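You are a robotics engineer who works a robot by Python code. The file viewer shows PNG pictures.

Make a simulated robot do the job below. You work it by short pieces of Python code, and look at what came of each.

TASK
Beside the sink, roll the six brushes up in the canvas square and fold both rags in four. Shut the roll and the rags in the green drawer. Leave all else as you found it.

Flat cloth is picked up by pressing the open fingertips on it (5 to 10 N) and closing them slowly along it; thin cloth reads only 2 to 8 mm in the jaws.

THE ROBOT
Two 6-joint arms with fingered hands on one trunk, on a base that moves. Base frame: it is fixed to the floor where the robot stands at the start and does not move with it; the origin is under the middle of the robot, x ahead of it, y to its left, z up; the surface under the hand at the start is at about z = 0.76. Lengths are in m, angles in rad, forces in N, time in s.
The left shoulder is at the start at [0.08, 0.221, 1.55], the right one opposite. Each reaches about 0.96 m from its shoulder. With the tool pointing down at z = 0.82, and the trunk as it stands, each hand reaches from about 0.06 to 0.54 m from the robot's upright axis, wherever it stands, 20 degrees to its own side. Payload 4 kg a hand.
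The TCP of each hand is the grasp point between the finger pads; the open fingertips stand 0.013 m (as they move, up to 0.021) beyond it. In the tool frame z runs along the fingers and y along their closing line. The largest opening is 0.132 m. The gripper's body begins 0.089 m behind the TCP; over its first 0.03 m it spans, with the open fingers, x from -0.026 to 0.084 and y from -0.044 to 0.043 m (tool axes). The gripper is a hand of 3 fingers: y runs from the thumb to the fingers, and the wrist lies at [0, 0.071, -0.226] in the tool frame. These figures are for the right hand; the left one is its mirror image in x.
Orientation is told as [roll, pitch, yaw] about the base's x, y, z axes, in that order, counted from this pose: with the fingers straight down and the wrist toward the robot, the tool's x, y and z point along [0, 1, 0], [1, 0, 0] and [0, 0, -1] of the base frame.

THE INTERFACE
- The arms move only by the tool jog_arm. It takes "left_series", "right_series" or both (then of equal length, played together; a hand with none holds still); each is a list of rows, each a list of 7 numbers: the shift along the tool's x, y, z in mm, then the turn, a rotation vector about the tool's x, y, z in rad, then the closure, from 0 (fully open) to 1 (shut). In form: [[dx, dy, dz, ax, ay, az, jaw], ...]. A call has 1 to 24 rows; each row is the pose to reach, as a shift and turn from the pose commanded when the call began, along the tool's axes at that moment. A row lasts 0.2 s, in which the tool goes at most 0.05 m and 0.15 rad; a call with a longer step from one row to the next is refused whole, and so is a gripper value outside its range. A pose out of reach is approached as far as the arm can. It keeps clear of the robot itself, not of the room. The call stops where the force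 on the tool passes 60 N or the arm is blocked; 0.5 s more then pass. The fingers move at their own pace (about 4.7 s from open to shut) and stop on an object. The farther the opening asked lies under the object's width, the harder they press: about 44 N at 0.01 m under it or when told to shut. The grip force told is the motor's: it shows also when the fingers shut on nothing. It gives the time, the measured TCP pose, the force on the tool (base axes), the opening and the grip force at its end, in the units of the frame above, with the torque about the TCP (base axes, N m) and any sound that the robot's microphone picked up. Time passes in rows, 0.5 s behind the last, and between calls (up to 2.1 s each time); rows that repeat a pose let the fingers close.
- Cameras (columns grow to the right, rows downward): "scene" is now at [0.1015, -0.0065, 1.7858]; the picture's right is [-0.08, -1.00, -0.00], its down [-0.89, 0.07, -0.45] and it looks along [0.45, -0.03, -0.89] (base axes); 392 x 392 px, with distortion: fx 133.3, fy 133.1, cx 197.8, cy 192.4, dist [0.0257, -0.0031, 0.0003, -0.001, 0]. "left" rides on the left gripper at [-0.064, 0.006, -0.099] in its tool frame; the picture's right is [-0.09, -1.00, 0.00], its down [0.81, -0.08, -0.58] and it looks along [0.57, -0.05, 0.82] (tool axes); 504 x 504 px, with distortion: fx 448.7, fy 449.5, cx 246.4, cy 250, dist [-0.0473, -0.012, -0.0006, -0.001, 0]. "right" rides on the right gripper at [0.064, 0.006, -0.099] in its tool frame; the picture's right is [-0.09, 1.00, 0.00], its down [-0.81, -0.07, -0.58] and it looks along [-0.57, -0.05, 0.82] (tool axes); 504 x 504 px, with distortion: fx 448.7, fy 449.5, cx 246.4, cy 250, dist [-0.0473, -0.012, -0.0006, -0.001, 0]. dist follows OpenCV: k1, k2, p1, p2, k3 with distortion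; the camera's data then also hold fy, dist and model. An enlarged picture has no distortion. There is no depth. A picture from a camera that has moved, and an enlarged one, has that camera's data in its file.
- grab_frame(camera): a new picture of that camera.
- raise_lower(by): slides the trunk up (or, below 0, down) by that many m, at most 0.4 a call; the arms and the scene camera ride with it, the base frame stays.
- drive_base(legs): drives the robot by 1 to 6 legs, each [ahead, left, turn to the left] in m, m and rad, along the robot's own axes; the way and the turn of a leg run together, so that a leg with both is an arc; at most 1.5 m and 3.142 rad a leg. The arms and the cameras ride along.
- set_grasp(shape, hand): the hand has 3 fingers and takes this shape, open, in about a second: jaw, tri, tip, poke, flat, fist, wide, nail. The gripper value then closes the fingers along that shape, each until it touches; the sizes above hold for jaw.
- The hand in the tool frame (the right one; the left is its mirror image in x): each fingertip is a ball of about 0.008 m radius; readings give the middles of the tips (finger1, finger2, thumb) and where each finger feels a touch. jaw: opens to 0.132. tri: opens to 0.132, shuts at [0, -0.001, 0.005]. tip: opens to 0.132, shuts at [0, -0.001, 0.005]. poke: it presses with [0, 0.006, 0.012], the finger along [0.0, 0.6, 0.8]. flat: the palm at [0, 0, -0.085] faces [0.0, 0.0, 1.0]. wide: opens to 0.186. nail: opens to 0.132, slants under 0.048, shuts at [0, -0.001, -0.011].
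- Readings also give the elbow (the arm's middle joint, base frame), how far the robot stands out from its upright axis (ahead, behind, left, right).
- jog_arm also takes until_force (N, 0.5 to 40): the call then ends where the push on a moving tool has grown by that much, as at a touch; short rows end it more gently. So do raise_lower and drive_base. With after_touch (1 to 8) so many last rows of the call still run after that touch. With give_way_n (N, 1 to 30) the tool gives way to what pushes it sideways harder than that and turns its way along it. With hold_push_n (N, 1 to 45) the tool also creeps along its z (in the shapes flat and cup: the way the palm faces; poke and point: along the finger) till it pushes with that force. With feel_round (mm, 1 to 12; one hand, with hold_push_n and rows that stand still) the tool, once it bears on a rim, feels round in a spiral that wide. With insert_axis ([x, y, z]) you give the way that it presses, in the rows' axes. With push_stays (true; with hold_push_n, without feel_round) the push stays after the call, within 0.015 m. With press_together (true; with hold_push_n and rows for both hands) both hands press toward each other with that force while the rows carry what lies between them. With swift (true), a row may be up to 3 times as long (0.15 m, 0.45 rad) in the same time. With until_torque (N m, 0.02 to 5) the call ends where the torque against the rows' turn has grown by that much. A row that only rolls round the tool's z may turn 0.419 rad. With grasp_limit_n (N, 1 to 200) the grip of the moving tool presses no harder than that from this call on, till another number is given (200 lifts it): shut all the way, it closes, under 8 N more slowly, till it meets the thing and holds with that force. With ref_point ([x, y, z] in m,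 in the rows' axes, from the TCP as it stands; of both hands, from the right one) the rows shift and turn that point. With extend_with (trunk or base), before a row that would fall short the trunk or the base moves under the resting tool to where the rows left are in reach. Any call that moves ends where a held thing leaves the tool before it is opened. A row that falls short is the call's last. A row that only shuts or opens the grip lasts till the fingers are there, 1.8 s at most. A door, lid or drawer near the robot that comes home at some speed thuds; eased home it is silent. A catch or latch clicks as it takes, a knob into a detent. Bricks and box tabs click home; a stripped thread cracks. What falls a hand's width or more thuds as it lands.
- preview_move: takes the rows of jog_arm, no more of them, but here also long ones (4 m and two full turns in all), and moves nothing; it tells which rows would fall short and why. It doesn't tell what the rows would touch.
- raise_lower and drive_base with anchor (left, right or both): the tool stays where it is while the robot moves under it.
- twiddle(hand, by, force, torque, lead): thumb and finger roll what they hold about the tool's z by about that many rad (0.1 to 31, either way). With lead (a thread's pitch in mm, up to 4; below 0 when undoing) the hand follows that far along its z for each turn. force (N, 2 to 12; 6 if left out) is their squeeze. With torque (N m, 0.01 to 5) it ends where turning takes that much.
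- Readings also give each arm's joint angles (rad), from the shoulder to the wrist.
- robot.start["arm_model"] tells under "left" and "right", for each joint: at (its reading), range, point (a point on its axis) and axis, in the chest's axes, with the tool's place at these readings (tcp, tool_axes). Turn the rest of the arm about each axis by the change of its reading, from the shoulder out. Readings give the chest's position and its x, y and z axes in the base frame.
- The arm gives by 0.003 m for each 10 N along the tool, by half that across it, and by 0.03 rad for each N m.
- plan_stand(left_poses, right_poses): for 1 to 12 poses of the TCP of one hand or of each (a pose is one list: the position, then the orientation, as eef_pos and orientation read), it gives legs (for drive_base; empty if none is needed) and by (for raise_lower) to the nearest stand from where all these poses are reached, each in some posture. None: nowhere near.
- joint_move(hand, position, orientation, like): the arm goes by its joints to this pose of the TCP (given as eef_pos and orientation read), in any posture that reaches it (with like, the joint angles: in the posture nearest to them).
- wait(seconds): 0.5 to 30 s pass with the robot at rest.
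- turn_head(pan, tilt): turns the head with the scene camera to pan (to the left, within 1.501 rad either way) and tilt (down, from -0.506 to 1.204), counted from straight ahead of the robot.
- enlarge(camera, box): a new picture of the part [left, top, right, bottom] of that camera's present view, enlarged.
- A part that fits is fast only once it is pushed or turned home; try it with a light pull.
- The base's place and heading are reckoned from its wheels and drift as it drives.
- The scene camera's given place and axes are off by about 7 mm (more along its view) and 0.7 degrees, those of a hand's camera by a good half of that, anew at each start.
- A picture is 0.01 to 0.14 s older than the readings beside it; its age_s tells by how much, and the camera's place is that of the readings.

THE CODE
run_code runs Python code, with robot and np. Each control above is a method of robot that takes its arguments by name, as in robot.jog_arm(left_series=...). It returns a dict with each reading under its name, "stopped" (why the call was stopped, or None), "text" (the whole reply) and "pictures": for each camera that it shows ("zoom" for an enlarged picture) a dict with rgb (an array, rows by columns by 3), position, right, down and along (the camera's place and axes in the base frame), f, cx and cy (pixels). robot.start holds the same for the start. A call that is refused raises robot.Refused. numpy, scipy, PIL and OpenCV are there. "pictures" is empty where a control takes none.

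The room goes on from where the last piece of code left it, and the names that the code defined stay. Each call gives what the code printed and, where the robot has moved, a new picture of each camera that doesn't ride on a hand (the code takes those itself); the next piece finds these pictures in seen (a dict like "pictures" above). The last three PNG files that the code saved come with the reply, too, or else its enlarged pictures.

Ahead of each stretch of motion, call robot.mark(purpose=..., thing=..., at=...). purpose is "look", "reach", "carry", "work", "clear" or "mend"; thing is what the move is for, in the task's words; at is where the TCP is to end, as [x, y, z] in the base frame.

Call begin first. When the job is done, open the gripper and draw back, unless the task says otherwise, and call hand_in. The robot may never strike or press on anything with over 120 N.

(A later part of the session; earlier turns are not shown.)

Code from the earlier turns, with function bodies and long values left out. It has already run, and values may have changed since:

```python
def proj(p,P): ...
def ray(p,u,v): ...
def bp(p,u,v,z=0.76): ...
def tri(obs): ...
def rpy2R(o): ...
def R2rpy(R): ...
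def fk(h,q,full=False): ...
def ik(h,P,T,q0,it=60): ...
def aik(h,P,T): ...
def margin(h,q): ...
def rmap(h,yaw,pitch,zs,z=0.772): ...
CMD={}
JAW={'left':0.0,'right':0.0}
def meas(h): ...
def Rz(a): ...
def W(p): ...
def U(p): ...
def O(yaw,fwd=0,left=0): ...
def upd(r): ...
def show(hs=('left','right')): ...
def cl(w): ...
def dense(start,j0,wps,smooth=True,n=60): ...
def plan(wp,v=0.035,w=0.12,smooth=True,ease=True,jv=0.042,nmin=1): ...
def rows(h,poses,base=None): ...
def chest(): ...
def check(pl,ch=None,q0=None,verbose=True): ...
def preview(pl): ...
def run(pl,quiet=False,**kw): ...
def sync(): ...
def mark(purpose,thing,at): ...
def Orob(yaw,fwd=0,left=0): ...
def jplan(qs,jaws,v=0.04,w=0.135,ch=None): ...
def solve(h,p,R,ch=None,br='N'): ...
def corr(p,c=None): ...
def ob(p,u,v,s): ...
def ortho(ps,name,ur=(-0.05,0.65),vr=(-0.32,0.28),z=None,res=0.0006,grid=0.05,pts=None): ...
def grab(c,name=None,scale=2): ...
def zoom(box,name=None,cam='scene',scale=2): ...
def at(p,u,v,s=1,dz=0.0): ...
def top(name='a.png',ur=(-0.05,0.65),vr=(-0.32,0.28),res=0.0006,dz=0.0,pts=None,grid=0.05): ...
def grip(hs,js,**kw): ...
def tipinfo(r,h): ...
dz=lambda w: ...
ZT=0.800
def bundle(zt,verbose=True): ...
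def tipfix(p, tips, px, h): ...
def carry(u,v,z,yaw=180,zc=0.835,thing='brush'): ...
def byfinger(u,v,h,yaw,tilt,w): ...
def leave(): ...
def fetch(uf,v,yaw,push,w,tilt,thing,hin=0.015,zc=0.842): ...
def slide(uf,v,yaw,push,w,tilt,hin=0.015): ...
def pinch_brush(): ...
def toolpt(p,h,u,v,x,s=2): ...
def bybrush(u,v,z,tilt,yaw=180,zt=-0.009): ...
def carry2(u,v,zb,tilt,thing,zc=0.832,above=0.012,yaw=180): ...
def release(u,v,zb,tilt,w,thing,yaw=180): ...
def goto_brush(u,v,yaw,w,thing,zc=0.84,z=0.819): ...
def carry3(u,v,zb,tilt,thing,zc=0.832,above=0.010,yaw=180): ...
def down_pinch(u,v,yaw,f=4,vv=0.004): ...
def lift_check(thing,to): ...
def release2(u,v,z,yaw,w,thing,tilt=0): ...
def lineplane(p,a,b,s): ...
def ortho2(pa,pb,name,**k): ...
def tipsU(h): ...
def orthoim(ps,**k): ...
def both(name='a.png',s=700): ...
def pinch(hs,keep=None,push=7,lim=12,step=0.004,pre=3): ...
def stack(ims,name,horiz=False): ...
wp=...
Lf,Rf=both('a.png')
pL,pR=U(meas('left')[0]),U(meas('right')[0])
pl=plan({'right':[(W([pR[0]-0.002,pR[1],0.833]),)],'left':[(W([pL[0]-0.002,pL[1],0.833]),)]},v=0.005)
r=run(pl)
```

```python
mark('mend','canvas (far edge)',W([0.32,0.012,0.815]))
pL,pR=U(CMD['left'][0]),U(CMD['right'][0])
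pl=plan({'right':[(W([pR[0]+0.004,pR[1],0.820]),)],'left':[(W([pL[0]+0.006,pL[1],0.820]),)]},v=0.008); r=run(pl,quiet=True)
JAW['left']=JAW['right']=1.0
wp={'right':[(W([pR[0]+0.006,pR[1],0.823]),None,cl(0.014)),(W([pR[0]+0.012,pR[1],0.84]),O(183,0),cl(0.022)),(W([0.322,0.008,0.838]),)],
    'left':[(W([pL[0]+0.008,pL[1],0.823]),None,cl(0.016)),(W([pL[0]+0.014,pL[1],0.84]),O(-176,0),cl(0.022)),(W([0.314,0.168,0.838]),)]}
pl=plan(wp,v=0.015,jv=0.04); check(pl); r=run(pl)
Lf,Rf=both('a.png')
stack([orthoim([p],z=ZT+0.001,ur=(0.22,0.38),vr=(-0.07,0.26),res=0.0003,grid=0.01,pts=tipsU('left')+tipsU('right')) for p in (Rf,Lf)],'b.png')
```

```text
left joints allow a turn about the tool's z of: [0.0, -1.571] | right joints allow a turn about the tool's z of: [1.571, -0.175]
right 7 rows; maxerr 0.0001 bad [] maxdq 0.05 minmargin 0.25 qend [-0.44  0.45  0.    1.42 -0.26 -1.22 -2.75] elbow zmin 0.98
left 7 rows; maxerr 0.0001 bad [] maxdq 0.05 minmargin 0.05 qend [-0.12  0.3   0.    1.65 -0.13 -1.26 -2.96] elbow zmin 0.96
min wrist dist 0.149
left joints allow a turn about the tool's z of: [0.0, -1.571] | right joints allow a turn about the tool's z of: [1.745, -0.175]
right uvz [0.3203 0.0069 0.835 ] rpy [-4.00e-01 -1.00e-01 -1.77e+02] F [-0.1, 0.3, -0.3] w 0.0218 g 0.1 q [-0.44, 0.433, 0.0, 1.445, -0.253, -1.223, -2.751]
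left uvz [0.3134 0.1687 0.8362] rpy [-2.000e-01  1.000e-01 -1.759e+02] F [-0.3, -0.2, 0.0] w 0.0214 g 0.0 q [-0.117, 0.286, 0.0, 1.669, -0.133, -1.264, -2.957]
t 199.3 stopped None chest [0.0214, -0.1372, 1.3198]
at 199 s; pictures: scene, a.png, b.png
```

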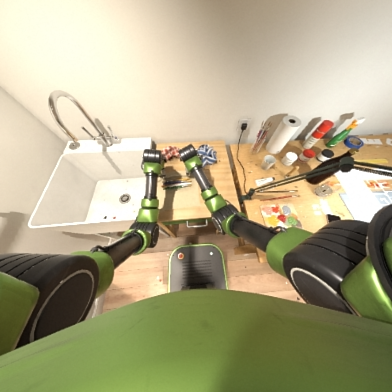

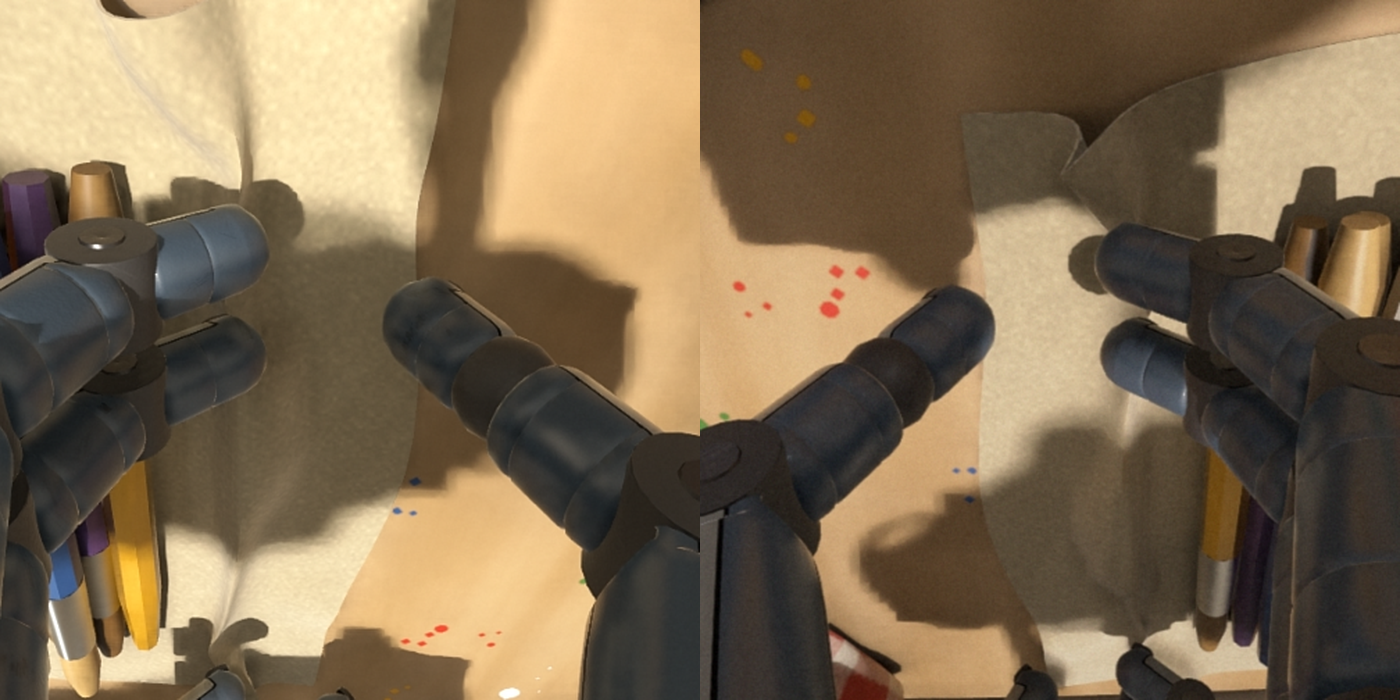

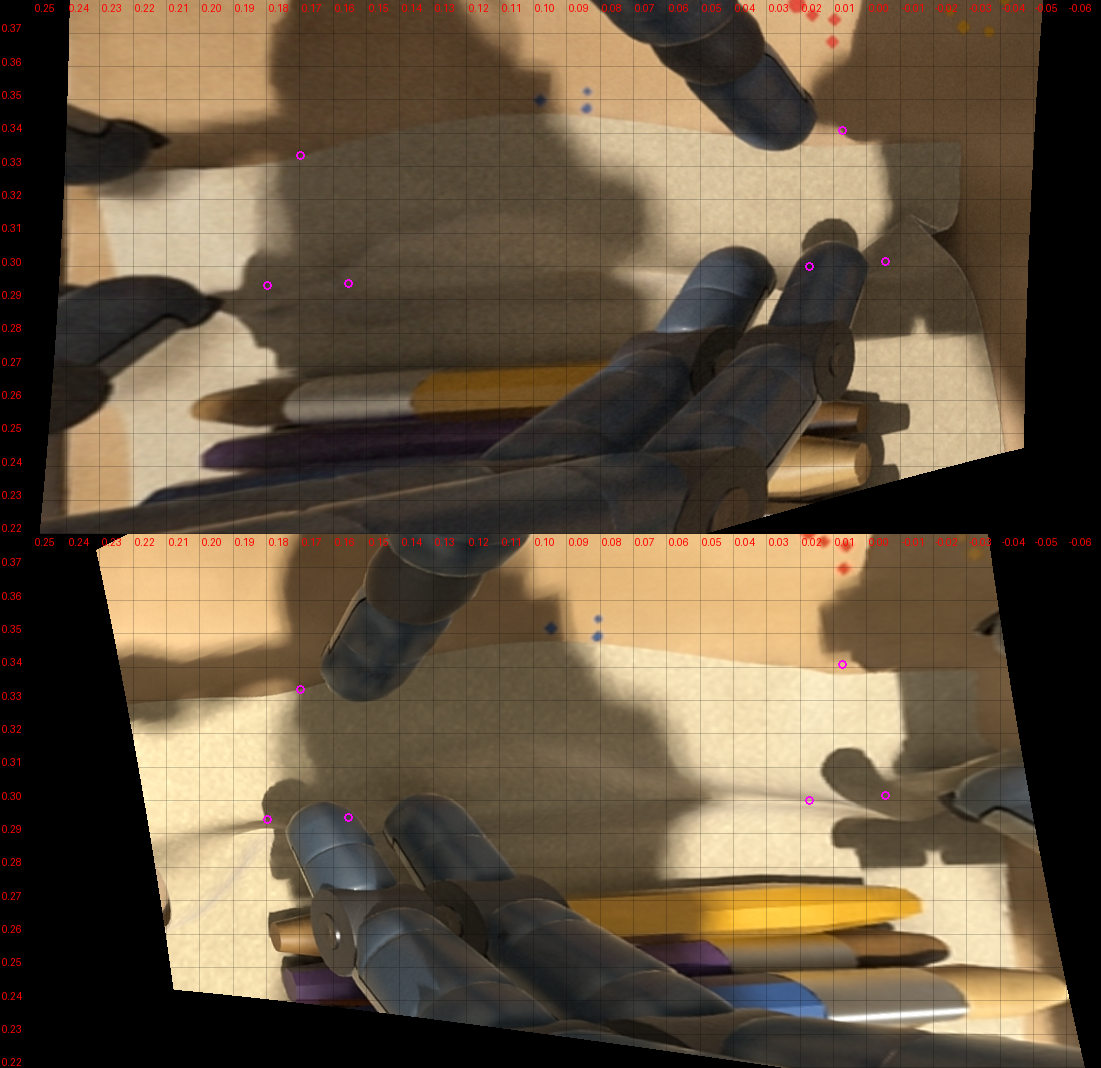

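```python
pl=plan({'right':[(W([0.322,0.008,0.825]),O(183,0.5),cl(0.017)),(W([0.322,0.008,0.816]),)],'left':[(W([0.3175,0.168,0.825]),O(-176,0.5),cl(0.017)),(W([0.3175,0.168,0.816]),)]},v=0.006); r=run(pl); tipinfo(r,'right'); tipinfo(r,'left')
both('b.png')
r=pinch(['left','right'],{'left':-1,'right':-1},push=10,lim=12,step=0.0035,pre=4)
both('a.png');
```

```text
left joints allow a turn about the tool's z of: [0.0, -1.745] | right joints allow a turn about the tool's z of: [5.76, -0.175]
right uvz [0.3201 0.0071 0.8145] rpy [  -0.3    0.5 -177. ] F [-1.1, 0.1, 4.0] w 0.0182 g 0.0 q [-0.442, 0.419, 0.0, 1.401, -0.265, -1.161, -2.733]
left uvz [0.3168 0.1682 0.8152] rpy [-1.000e-01  7.000e-01 -1.759e+02] F [-1.4, 0.3, 1.9] w 0.0189 g 0.0 q [-0.117, 0.278, 0.0, 1.613, -0.136, -1.19, -2.946]
t 200.9 stopped None chest [0.02, -0.1374, 1.3199]
right tips z-ZT [0.0096, 0.0092, 0.0108] tool [[0.0117, 0.0165, 0.0047], [-0.0123, 0.0158, 0.0052], [0.0006, -0.0172, 0.0039]] touch None meanF None
left tips z-ZT [0.0106, 0.0101, 0.0115] tool [[-0.0126, 0.0157, 0.0044], [0.0123, 0.017, 0.0049], [0.0006, -0.0179, 0.0039]] touch None meanF None
left joints allow a turn about the tool's z of: [0.0, -1.745] | right joints allow a turn about the tool's z of: [2.094, -0.175]
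left uvz [0.3266 0.1687 0.8123] rpy [ 1.00e-01  8.00e-01 -1.76e+02] F [-3.1, -1.2, 9.3] w 0.0083 g 11.4 q [-0.112, 0.305, 0.0, 1.562, -0.131, -1.166, -2.948]
right uvz [0.3307 0.0082 0.8116] rpy [  -0.4    0.7 -177. ] F [-3.4, 0.7, 10.2] w 0.0077 g 12.0 q [-0.435, 0.45, 0.0, 1.34, -0.262, -1.129, -2.731]
t 203.5 stopped None chest [0.0176, -0.1381, 1.3199]
left tips z-ZT [0.01, 0.0097, 0.0127] tool [[-0.0121, 0.0069, 0.0022], [0.0125, 0.0064, 0.0025], [-0.0004, -0.0049, -0.0003]] touch None meanF [-3.1, -0.99, 9.17]
right tips z-ZT [0.0092, 0.0088, 0.0121] tool [[0.0117, 0.0062, 0.0022], [-0.0123, 0.0057, 0.0028], [-0.0002, -0.0052, -0.0004]] touch None meanF [-3.17, 0.1, 10.13]
at 203 s; pictures: scene, b.png, a.png
```

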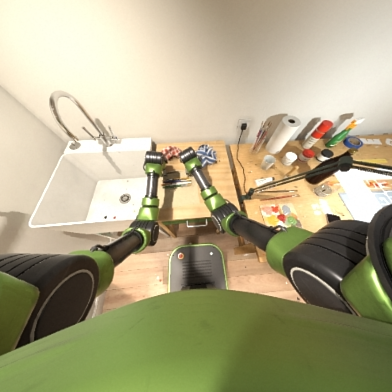

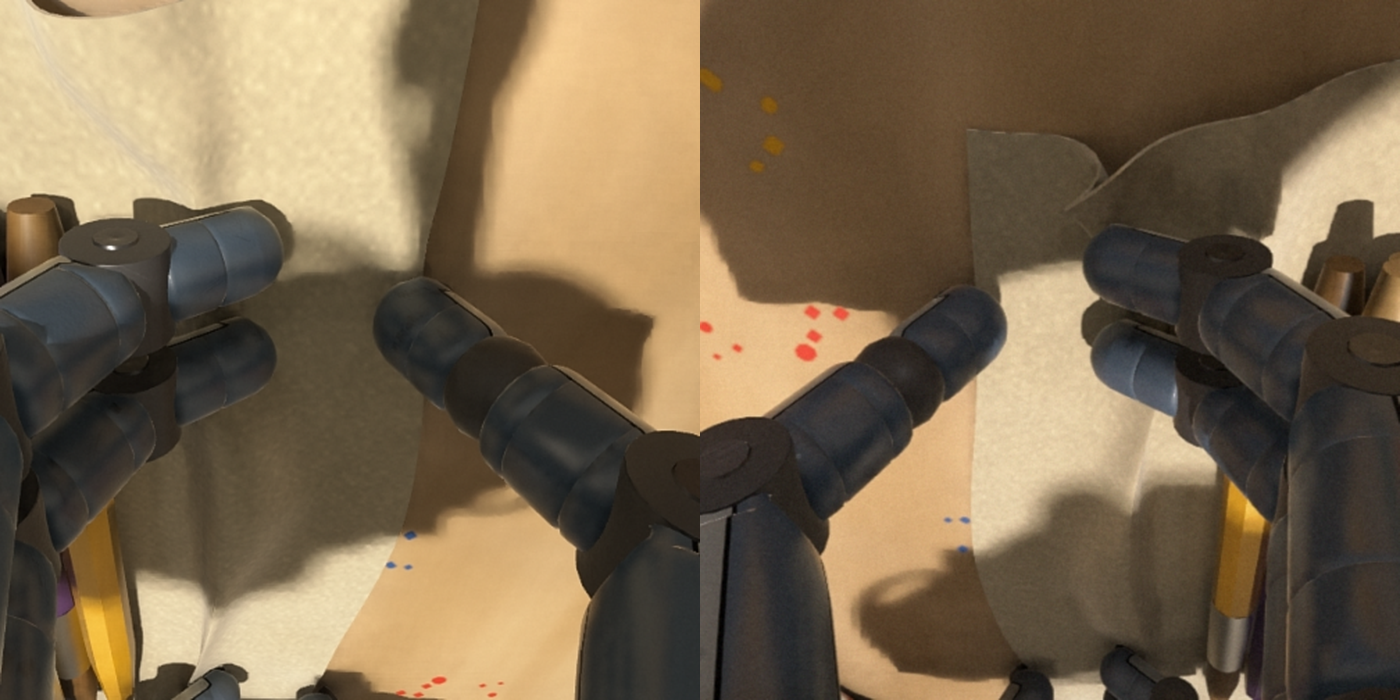

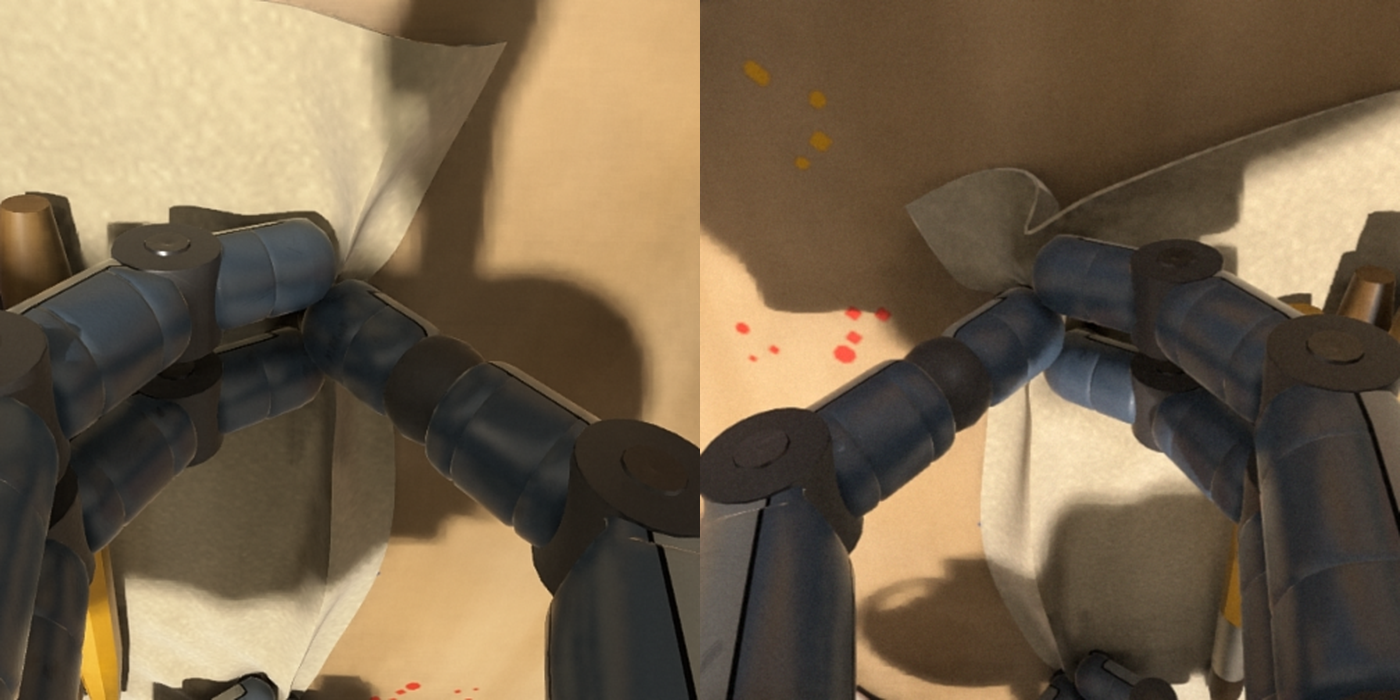

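```python
zs=top('c.png',ur=(0.05,0.40),vr=(-0.08,0.28),res=0.0004,grid=0.02,dz=0.007)
def bytip(u,v,z,yaw,tilt=0,left=0,zt=0.008):
    R=O(yaw,tilt,left); return (W([u,v,z])-R@np.array([0,0,zt]),R)
mark('work','canvas (fold the far flap over the brushes)',W([0.25,0.012,0.846]))
wp={'right':[bytip(0.328,0.008,0.818,183,0.5),bytip(0.315,0.008,0.838,183,5),bytip(0.292,0.008,0.851,183,12)],
    'left':[bytip(0.324,0.1685,0.818,-176,0.5),bytip(0.310,0.1685,0.838,-176,5),bytip(0.284,0.168,0.851,-176,12)]}
pl=plan(wp,v=0.008,w=0.06); check(pl); r=run(pl); tipinfo(r,'right'); tipinfo(r,'left')
both('a.png');
zs=top('b.png',ur=(0.05,0.40),vr=(-0.08,0.28),res=0.0004,grid=0.02,dz=0.007)
```

```text
right 11 rows; maxerr 0.0002 bad [] maxdq 0.05 minmargin 0.26 qend [-0.51  0.27  0.    1.69 -0.39 -1.14 -2.69] elbow zmin 0.97
left 11 rows; maxerr 0.0002 bad [] maxdq 0.05 minmargin 0.05 qend [-0.14  0.11  0.    1.9  -0.17 -1.12 -2.92] elbow zmin 0.95
min wrist dist 0.159
!! off right 0.0401 0.159
!! off left 0.0449 0.159
left joints allow a turn about the tool's z of: [0.0, -1.745] | right joints allow a turn about the tool's z of: [1.745, -0.175] | stopped in row 5 (right hand): the held thing left the tool; the commanded pose is now the measured one
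right uvz [0.3223 0.007  0.8347] rpy [   0.     2.9 -177. ] F [0.3, 0.3, -0.7] w 0.0 g 2.6 q [-0.45, 0.408, 0.0, 1.47, -0.286, -1.18, -2.737]
left uvz [0.3194 0.169  0.8336] rpy [   0.     2.9 -175.9] F [-0.7, -0.2, -0.8] w 0.0042 g 11.9 q [-0.117, 0.271, 0.0, 1.67, -0.141, -1.203, -2.95]
t 205.1 stopped stopped in row 5 (right hand): the held thing left the tool; the commanded pose is now the measured one chest [0.0208, -0.1373, 1.3198]
right tips z-ZT [0.031, 0.0313, 0.0324] tool [[0.0126, 0.0031, 0.0035], [-0.0116, 0.0028, 0.0033], [0.0002, -0.004, 0.0025]] touch None meanF None
left tips z-ZT [0.0301, 0.0295, 0.0324] tool [[-0.0128, 0.0063, 0.0032], [0.0131, 0.0069, 0.0038], [0.0, -0.0047, 0.0014]] touch None meanF None
at 205 s; pictures: scene, c.png, a.png, b.png
```

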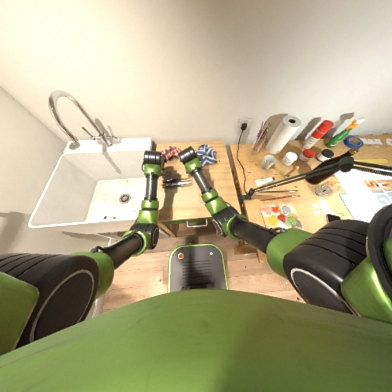

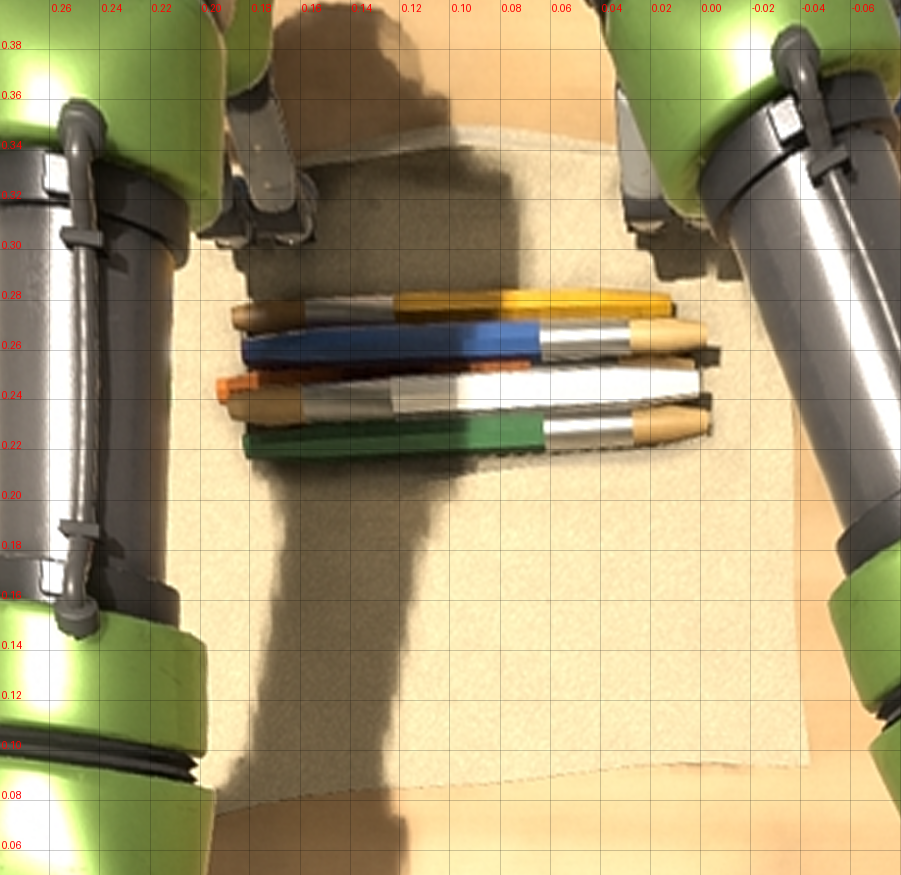

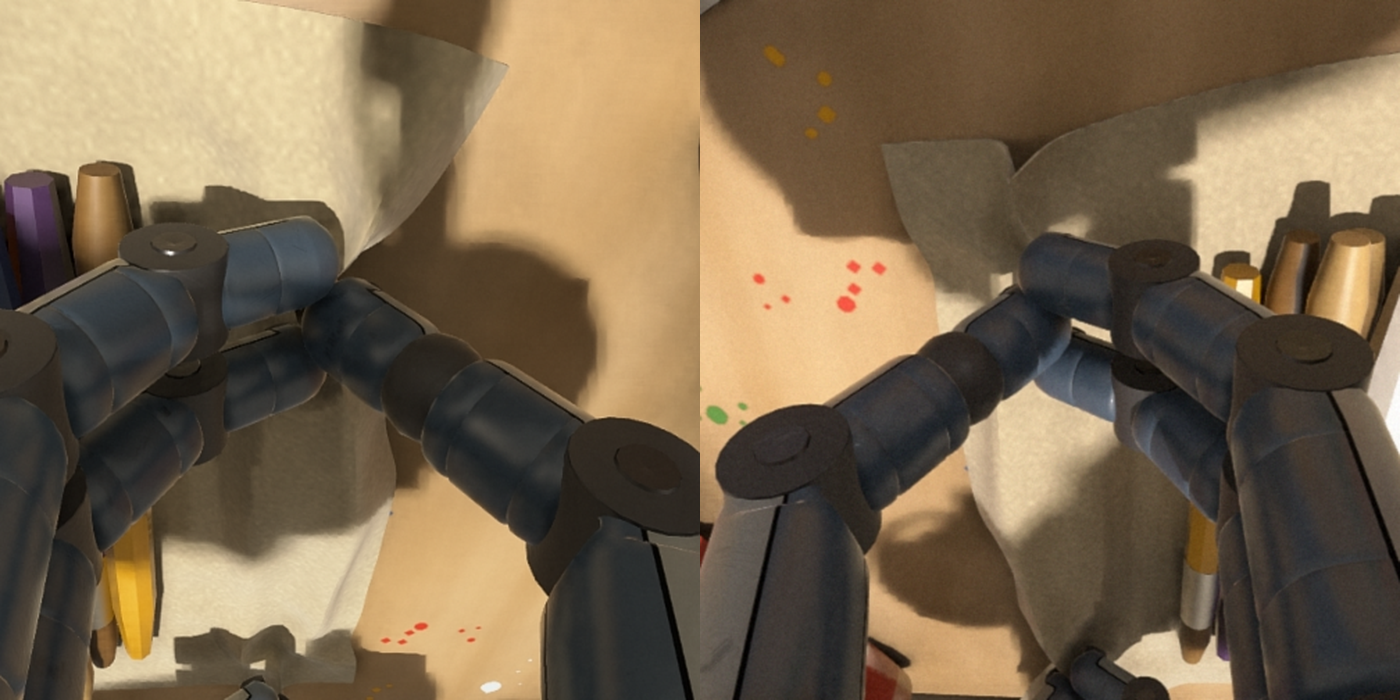

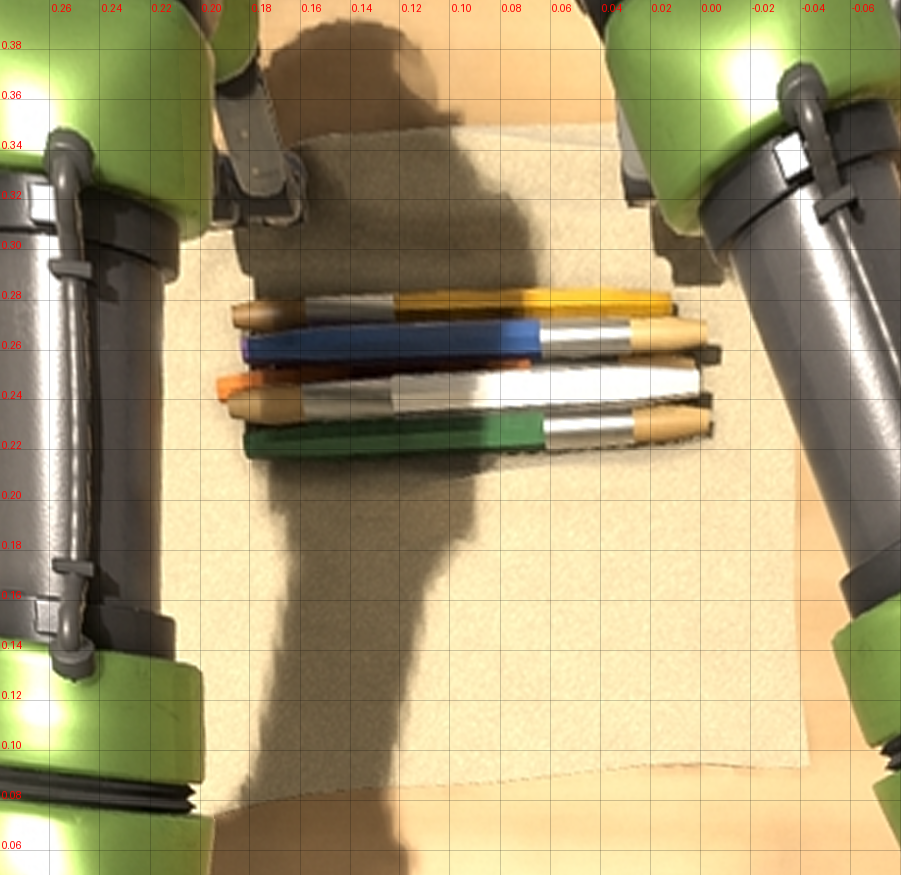

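```python
JAW['right']=1.0
wp={'right':[(W([0.326,0.010,0.840]),O(183,0),cl(0.008)),(W([0.342,0.022,0.842]),None,cl(0.026)),(W([0.350,0.028,0.840]),None,cl(0.042))],
    'left':[bytip(0.312,0.1685,0.835,-176,5),bytip(0.298,0.1685,0.846,-176,8),bytip(0.283,0.168,0.851,-176,12)]}
pl=plan(wp,v=0.008,w=0.06); check(pl); r=run(pl); tipinfo(r,'left')
Lf,Rf=grab('left','b.png'),grab('right','a.png')
zs=top('c.png',ur=(0.1,0.40),vr=(-0.08,0.28),res=0.0004,grid=0.02,dz=0.007)
```

```text
right 9 rows; maxerr 0.0001 bad [] maxdq 0.03 minmargin 0.25 qend [-0.45  0.55  0.    1.27 -0.27 -1.17 -2.73] elbow zmin 0.99
left 9 rows; maxerr 0.0002 bad [] maxdq 0.04 minmargin 0.06 qend [-0.14  0.1   0.    1.92 -0.18 -1.13 -2.92] elbow zmin 0.95
min wrist dist 0.160
left joints allow a turn about the tool's z of: [0.0, -1.571] | right joints allow a turn about the tool's z of: [1.745, -0.175]
right uvz [0.3499 0.0284 0.8403] rpy [ 1.00e-01 -1.00e-01 -1.77e+02] F [-0.3, -0.2, -0.1] w 0.0416 g 0.1 q [-0.456, 0.543, 0.0, 1.283, -0.274, -1.182, -2.726]
left uvz [0.2814 0.1681 0.8592] rpy [   0.6   11.9 -175.9] F [0.6, 0.0, -0.2] w 0.0042 g 12.1 q [-0.141, 0.099, 0.0, 1.927, -0.18, -1.134, -2.923]
t 207.4 stopped None chest [0.0206, -0.1371, 1.3198]
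left tips z-ZT [0.0546, 0.0542, 0.0588] tool [[-0.0128, 0.0063, 0.0032], [0.0131, 0.0069, 0.0038], [0.0, -0.0047, 0.0014]] touch None meanF None
at 208 s; pictures: scene, b.png, a.png, c.png
```

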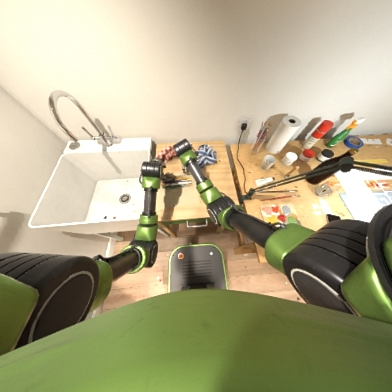

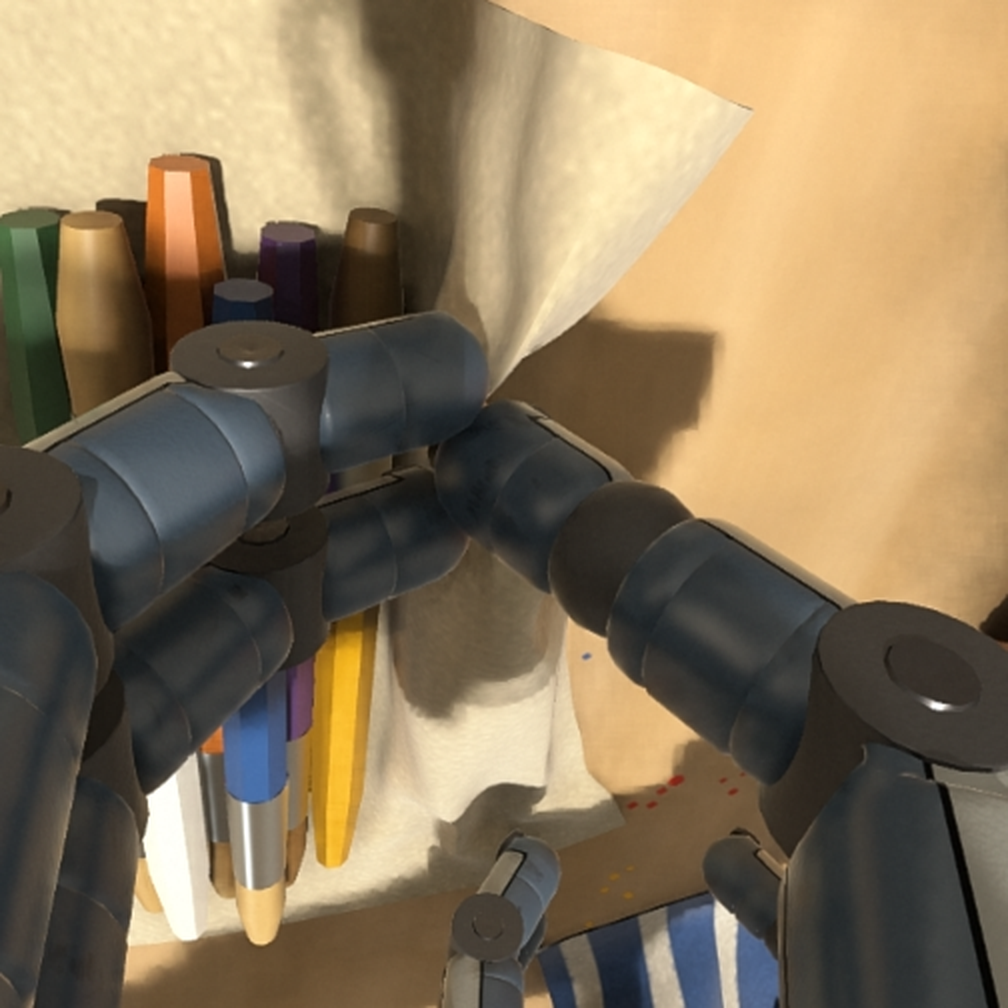

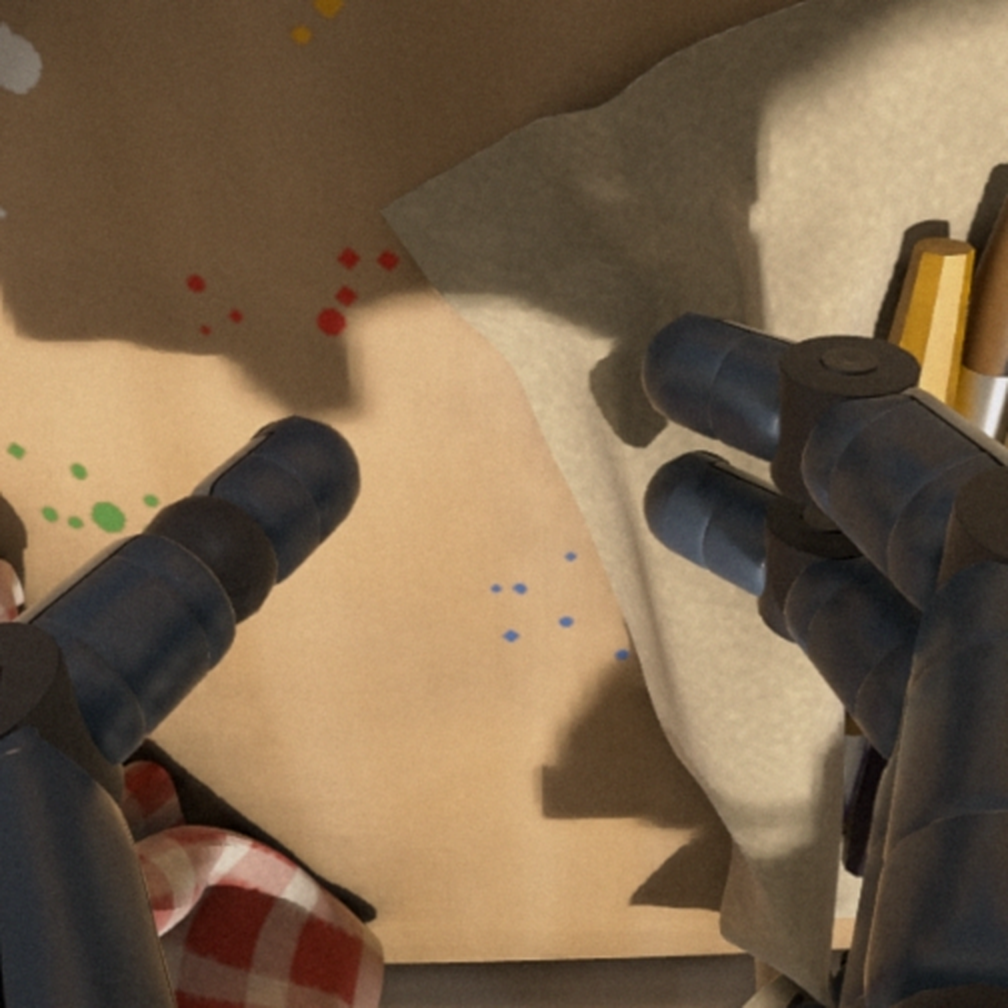

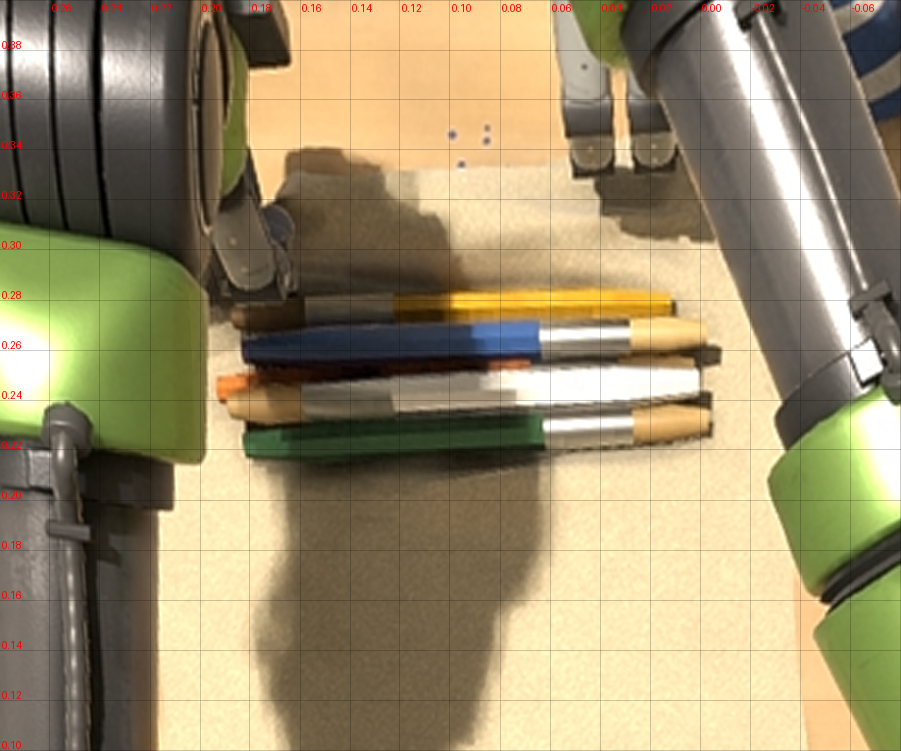

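```python
sc=corr(zs[0]); A_,B_=W([0.3325,0.13,0.807]),W([0.336,0.06,0.807]); n=np.cross(A_-sc['position'],B_-sc['position'])
q=corr(Rf)
for px in ((520,380),(560,470),(600,560),(635,655),(680,750)):
    d=ray(q,px[0]/2,px[1]/2); t=n@(sc['position']-q['position'])/(n@d); print(px,np.round(U(q['position']+t*d),4),'on bench',np.round(at(Rf,*px,2),4))
X,e=tri([(corr(Rf),385/2,212/2),(corr(Lf),625/2,822/2)]); print('corner',U(X),e)
X,e=tri([(corr(Rf),510/2,362/2),(corr(Lf),588/2,775/2)]); print('kink',U(X),e)
X,e=tri([(corr(Rf),722/2,935/2),(corr(Lf),752/2,108/2)]); print('left corner',U(X),e)
zoom([200,100,420,320],'a.png',cam='right'); zoom([190,280,380,470],'b.png',cam='left');
```

```text
(520, 380) [0.3459 0.0376 0.795 ] on bench [0.346  0.0348 0.8   ]
(560, 470) [0.3388 0.0527 0.8036] on bench [0.3387 0.0549 0.8   ]
(600, 560) [0.3316 0.068  0.8125] on bench [0.3303 0.078  0.8   ]
(635, 655) [0.325  0.0861 0.8204] on bench [0.3216 0.1065 0.8   ]
(680, 750) [0.3165 0.1025 0.8309] on bench [0.3087 0.1406 0.8   ]
corner [0.36756722 0.00215871 0.80341517] [array([-2.4,  1.1]), array([-1.4,  0.1])]
kink [0.34824033 0.02901308 0.80496122] [array([-1.9,  0.8]), array([-1.3,  0.2])]
left corner [0.30813858 0.20473143 0.8239731 ] [array([-22.7,  17.7]), array([-55.2,  10.5])]
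at 208 s; pictures: a.png, b.png
```

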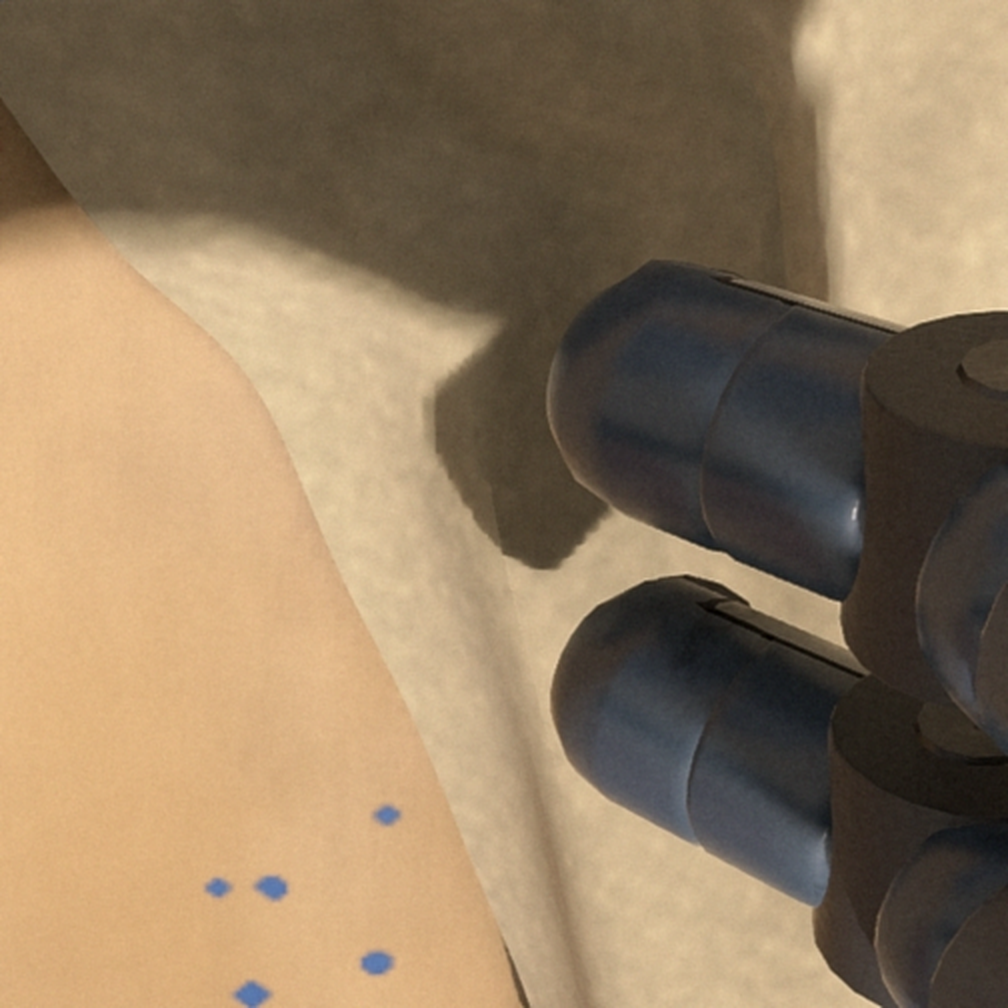

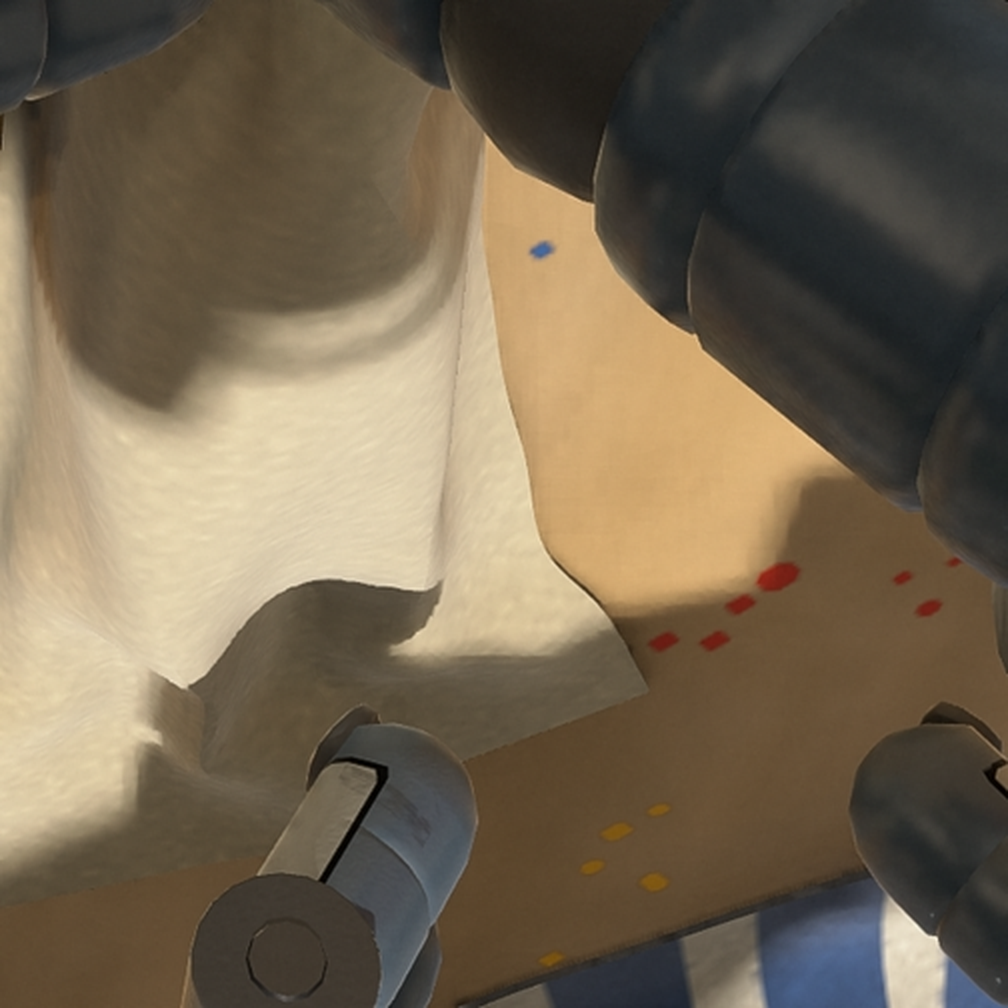

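```python
def bythumb(u,v,z,yaw,tilt,w,left=0):
    R=O(yaw,tilt,left); return (W([u,v,z])-R@np.array([0,-(w/2+0.0088),0.004]),R,cl(w))
wp={'right':[bythumb(0.362,0.07,0.838,183,-15,0.05,5),bythumb(0.352,0.092,0.820,183,-24,0.05,8),bythumb(0.343,0.093,0.8135,183,-24,0.05,8),bythumb(0.305,0.090,0.8135,183,-24,0.05,8)]}
pl=plan(wp,v=0.012,w=0.1); check(pl); r=preview(pl)
print([np.round(U(p+R@np.array([0,0.0338,0.005])),3) for p,R,j in pl['right'][::2]])
```

```text
right 12 rows; maxerr 0.0002 bad [] maxdq 0.12 minmargin 0.27 qend [-0.47  0.65  0.    1.08  0.02 -1.41 -2.67] elbow zmin 1.02
every row is in reach
right fingertips at the last pose, as now bent (base frame): [[0.563, 0.004, 0.836], [0.56, 0.027, 0.839], [0.615, 0.027, 0.815]]
[array([0.314, 0.03 , 0.839]), array([0.304, 0.049, 0.85 ]), array([0.295, 0.07 , 0.854]), array([0.29 , 0.087, 0.846]), array([0.271, 0.088, 0.839]), array([0.248, 0.086, 0.839])]
at 208 s; pictures: scene
```

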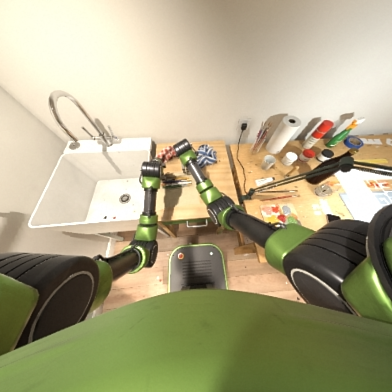

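```python
import inspect
show()
print(wp)
```

```text
left uvz [0.2814 0.1681 0.8592] rpy [   0.6   11.9 -175.9] F [0.6, 0.0, -0.2] w 0.0042 g 12.1 q [-0.141, 0.099, 0.0, 1.927, -0.18, -1.134, -2.923]
right uvz [0.3499 0.0284 0.8403] rpy [ 1.00e-01 -1.00e-01 -1.77e+02] F [-0.3, -0.2, -0.1] w 0.0416 g 0.1 q [-0.456, 0.543, 0.0, 1.283, -0.274, -1.182, -2.726]
t 207.4 stopped None chest [0.0206, -0.1371, 1.3198]
{'right': [(array([0.64653167, 0.0088314 , 0.8504212 ]), array([[ 0.16180941, -0.949971  , -0.26715693],
       [-0.98178556, -0.18228884,  0.05355271],
       [-0.09957325,  0.25362548, -0.96216386]]), 0.6212121212121212), (array([0.63628778, 0.02894586, 0.8370611 ]), array([[ 0.14100266, -0.89697362, -0.41899471],
       [-0.97761476, -0.19291239,  0.08398922],
       [-0.15616538,  0.39777271, -0.90409582]]), 0.6212121212121212), (array([0.62723319, 0.02882578, 0.8305611 ]), array([[ 0.14100266, -0.89697362, -0.41899471],
       [-0.97761476, -0.19291239,  0.08398922],
       [-0.15616538,  0.39777271, -0.90409582]]), 0.6212121212121212), (array([0.58989538, 0.02115193, 0.8305611 ]), array([[ 0.14100266, -0.89697362, -0.41899471],
       [-0.97761476, -0.19291239,  0.08398922],
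       [-0.15616538,  0.39777271, -0.90409582]]), 0.6212121212121212)]}
at 208 s; pictures: none, as the robot has not moved
```

```python
zs=top('a.png',ur=(0.0,0.62),vr=(-0.28,0.28),res=0.0006)
L,R_=both('b.png')
sc=grab('scene','c.png',2)
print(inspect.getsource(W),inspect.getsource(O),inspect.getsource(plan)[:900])
```

```text
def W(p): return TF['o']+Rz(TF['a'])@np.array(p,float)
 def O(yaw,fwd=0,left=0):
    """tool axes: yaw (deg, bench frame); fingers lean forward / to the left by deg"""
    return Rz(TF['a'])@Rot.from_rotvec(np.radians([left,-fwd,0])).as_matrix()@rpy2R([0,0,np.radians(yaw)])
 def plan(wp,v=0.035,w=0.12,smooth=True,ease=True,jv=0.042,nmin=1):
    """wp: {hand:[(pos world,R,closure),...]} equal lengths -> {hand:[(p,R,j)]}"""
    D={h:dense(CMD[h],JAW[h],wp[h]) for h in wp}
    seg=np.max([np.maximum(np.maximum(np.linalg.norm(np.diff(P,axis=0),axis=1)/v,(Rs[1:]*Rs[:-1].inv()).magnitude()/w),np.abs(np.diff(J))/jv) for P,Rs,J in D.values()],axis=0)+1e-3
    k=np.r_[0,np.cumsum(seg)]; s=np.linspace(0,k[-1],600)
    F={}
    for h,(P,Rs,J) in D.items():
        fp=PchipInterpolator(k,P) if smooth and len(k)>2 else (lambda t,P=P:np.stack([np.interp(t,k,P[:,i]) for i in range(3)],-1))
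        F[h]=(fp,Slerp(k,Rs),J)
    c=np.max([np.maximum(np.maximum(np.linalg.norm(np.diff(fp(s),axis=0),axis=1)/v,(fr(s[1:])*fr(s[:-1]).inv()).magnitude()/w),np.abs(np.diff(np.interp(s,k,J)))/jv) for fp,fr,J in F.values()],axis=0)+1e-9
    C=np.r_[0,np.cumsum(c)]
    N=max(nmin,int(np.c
at 208 s; pictures: a.png, b.png, c.png
```

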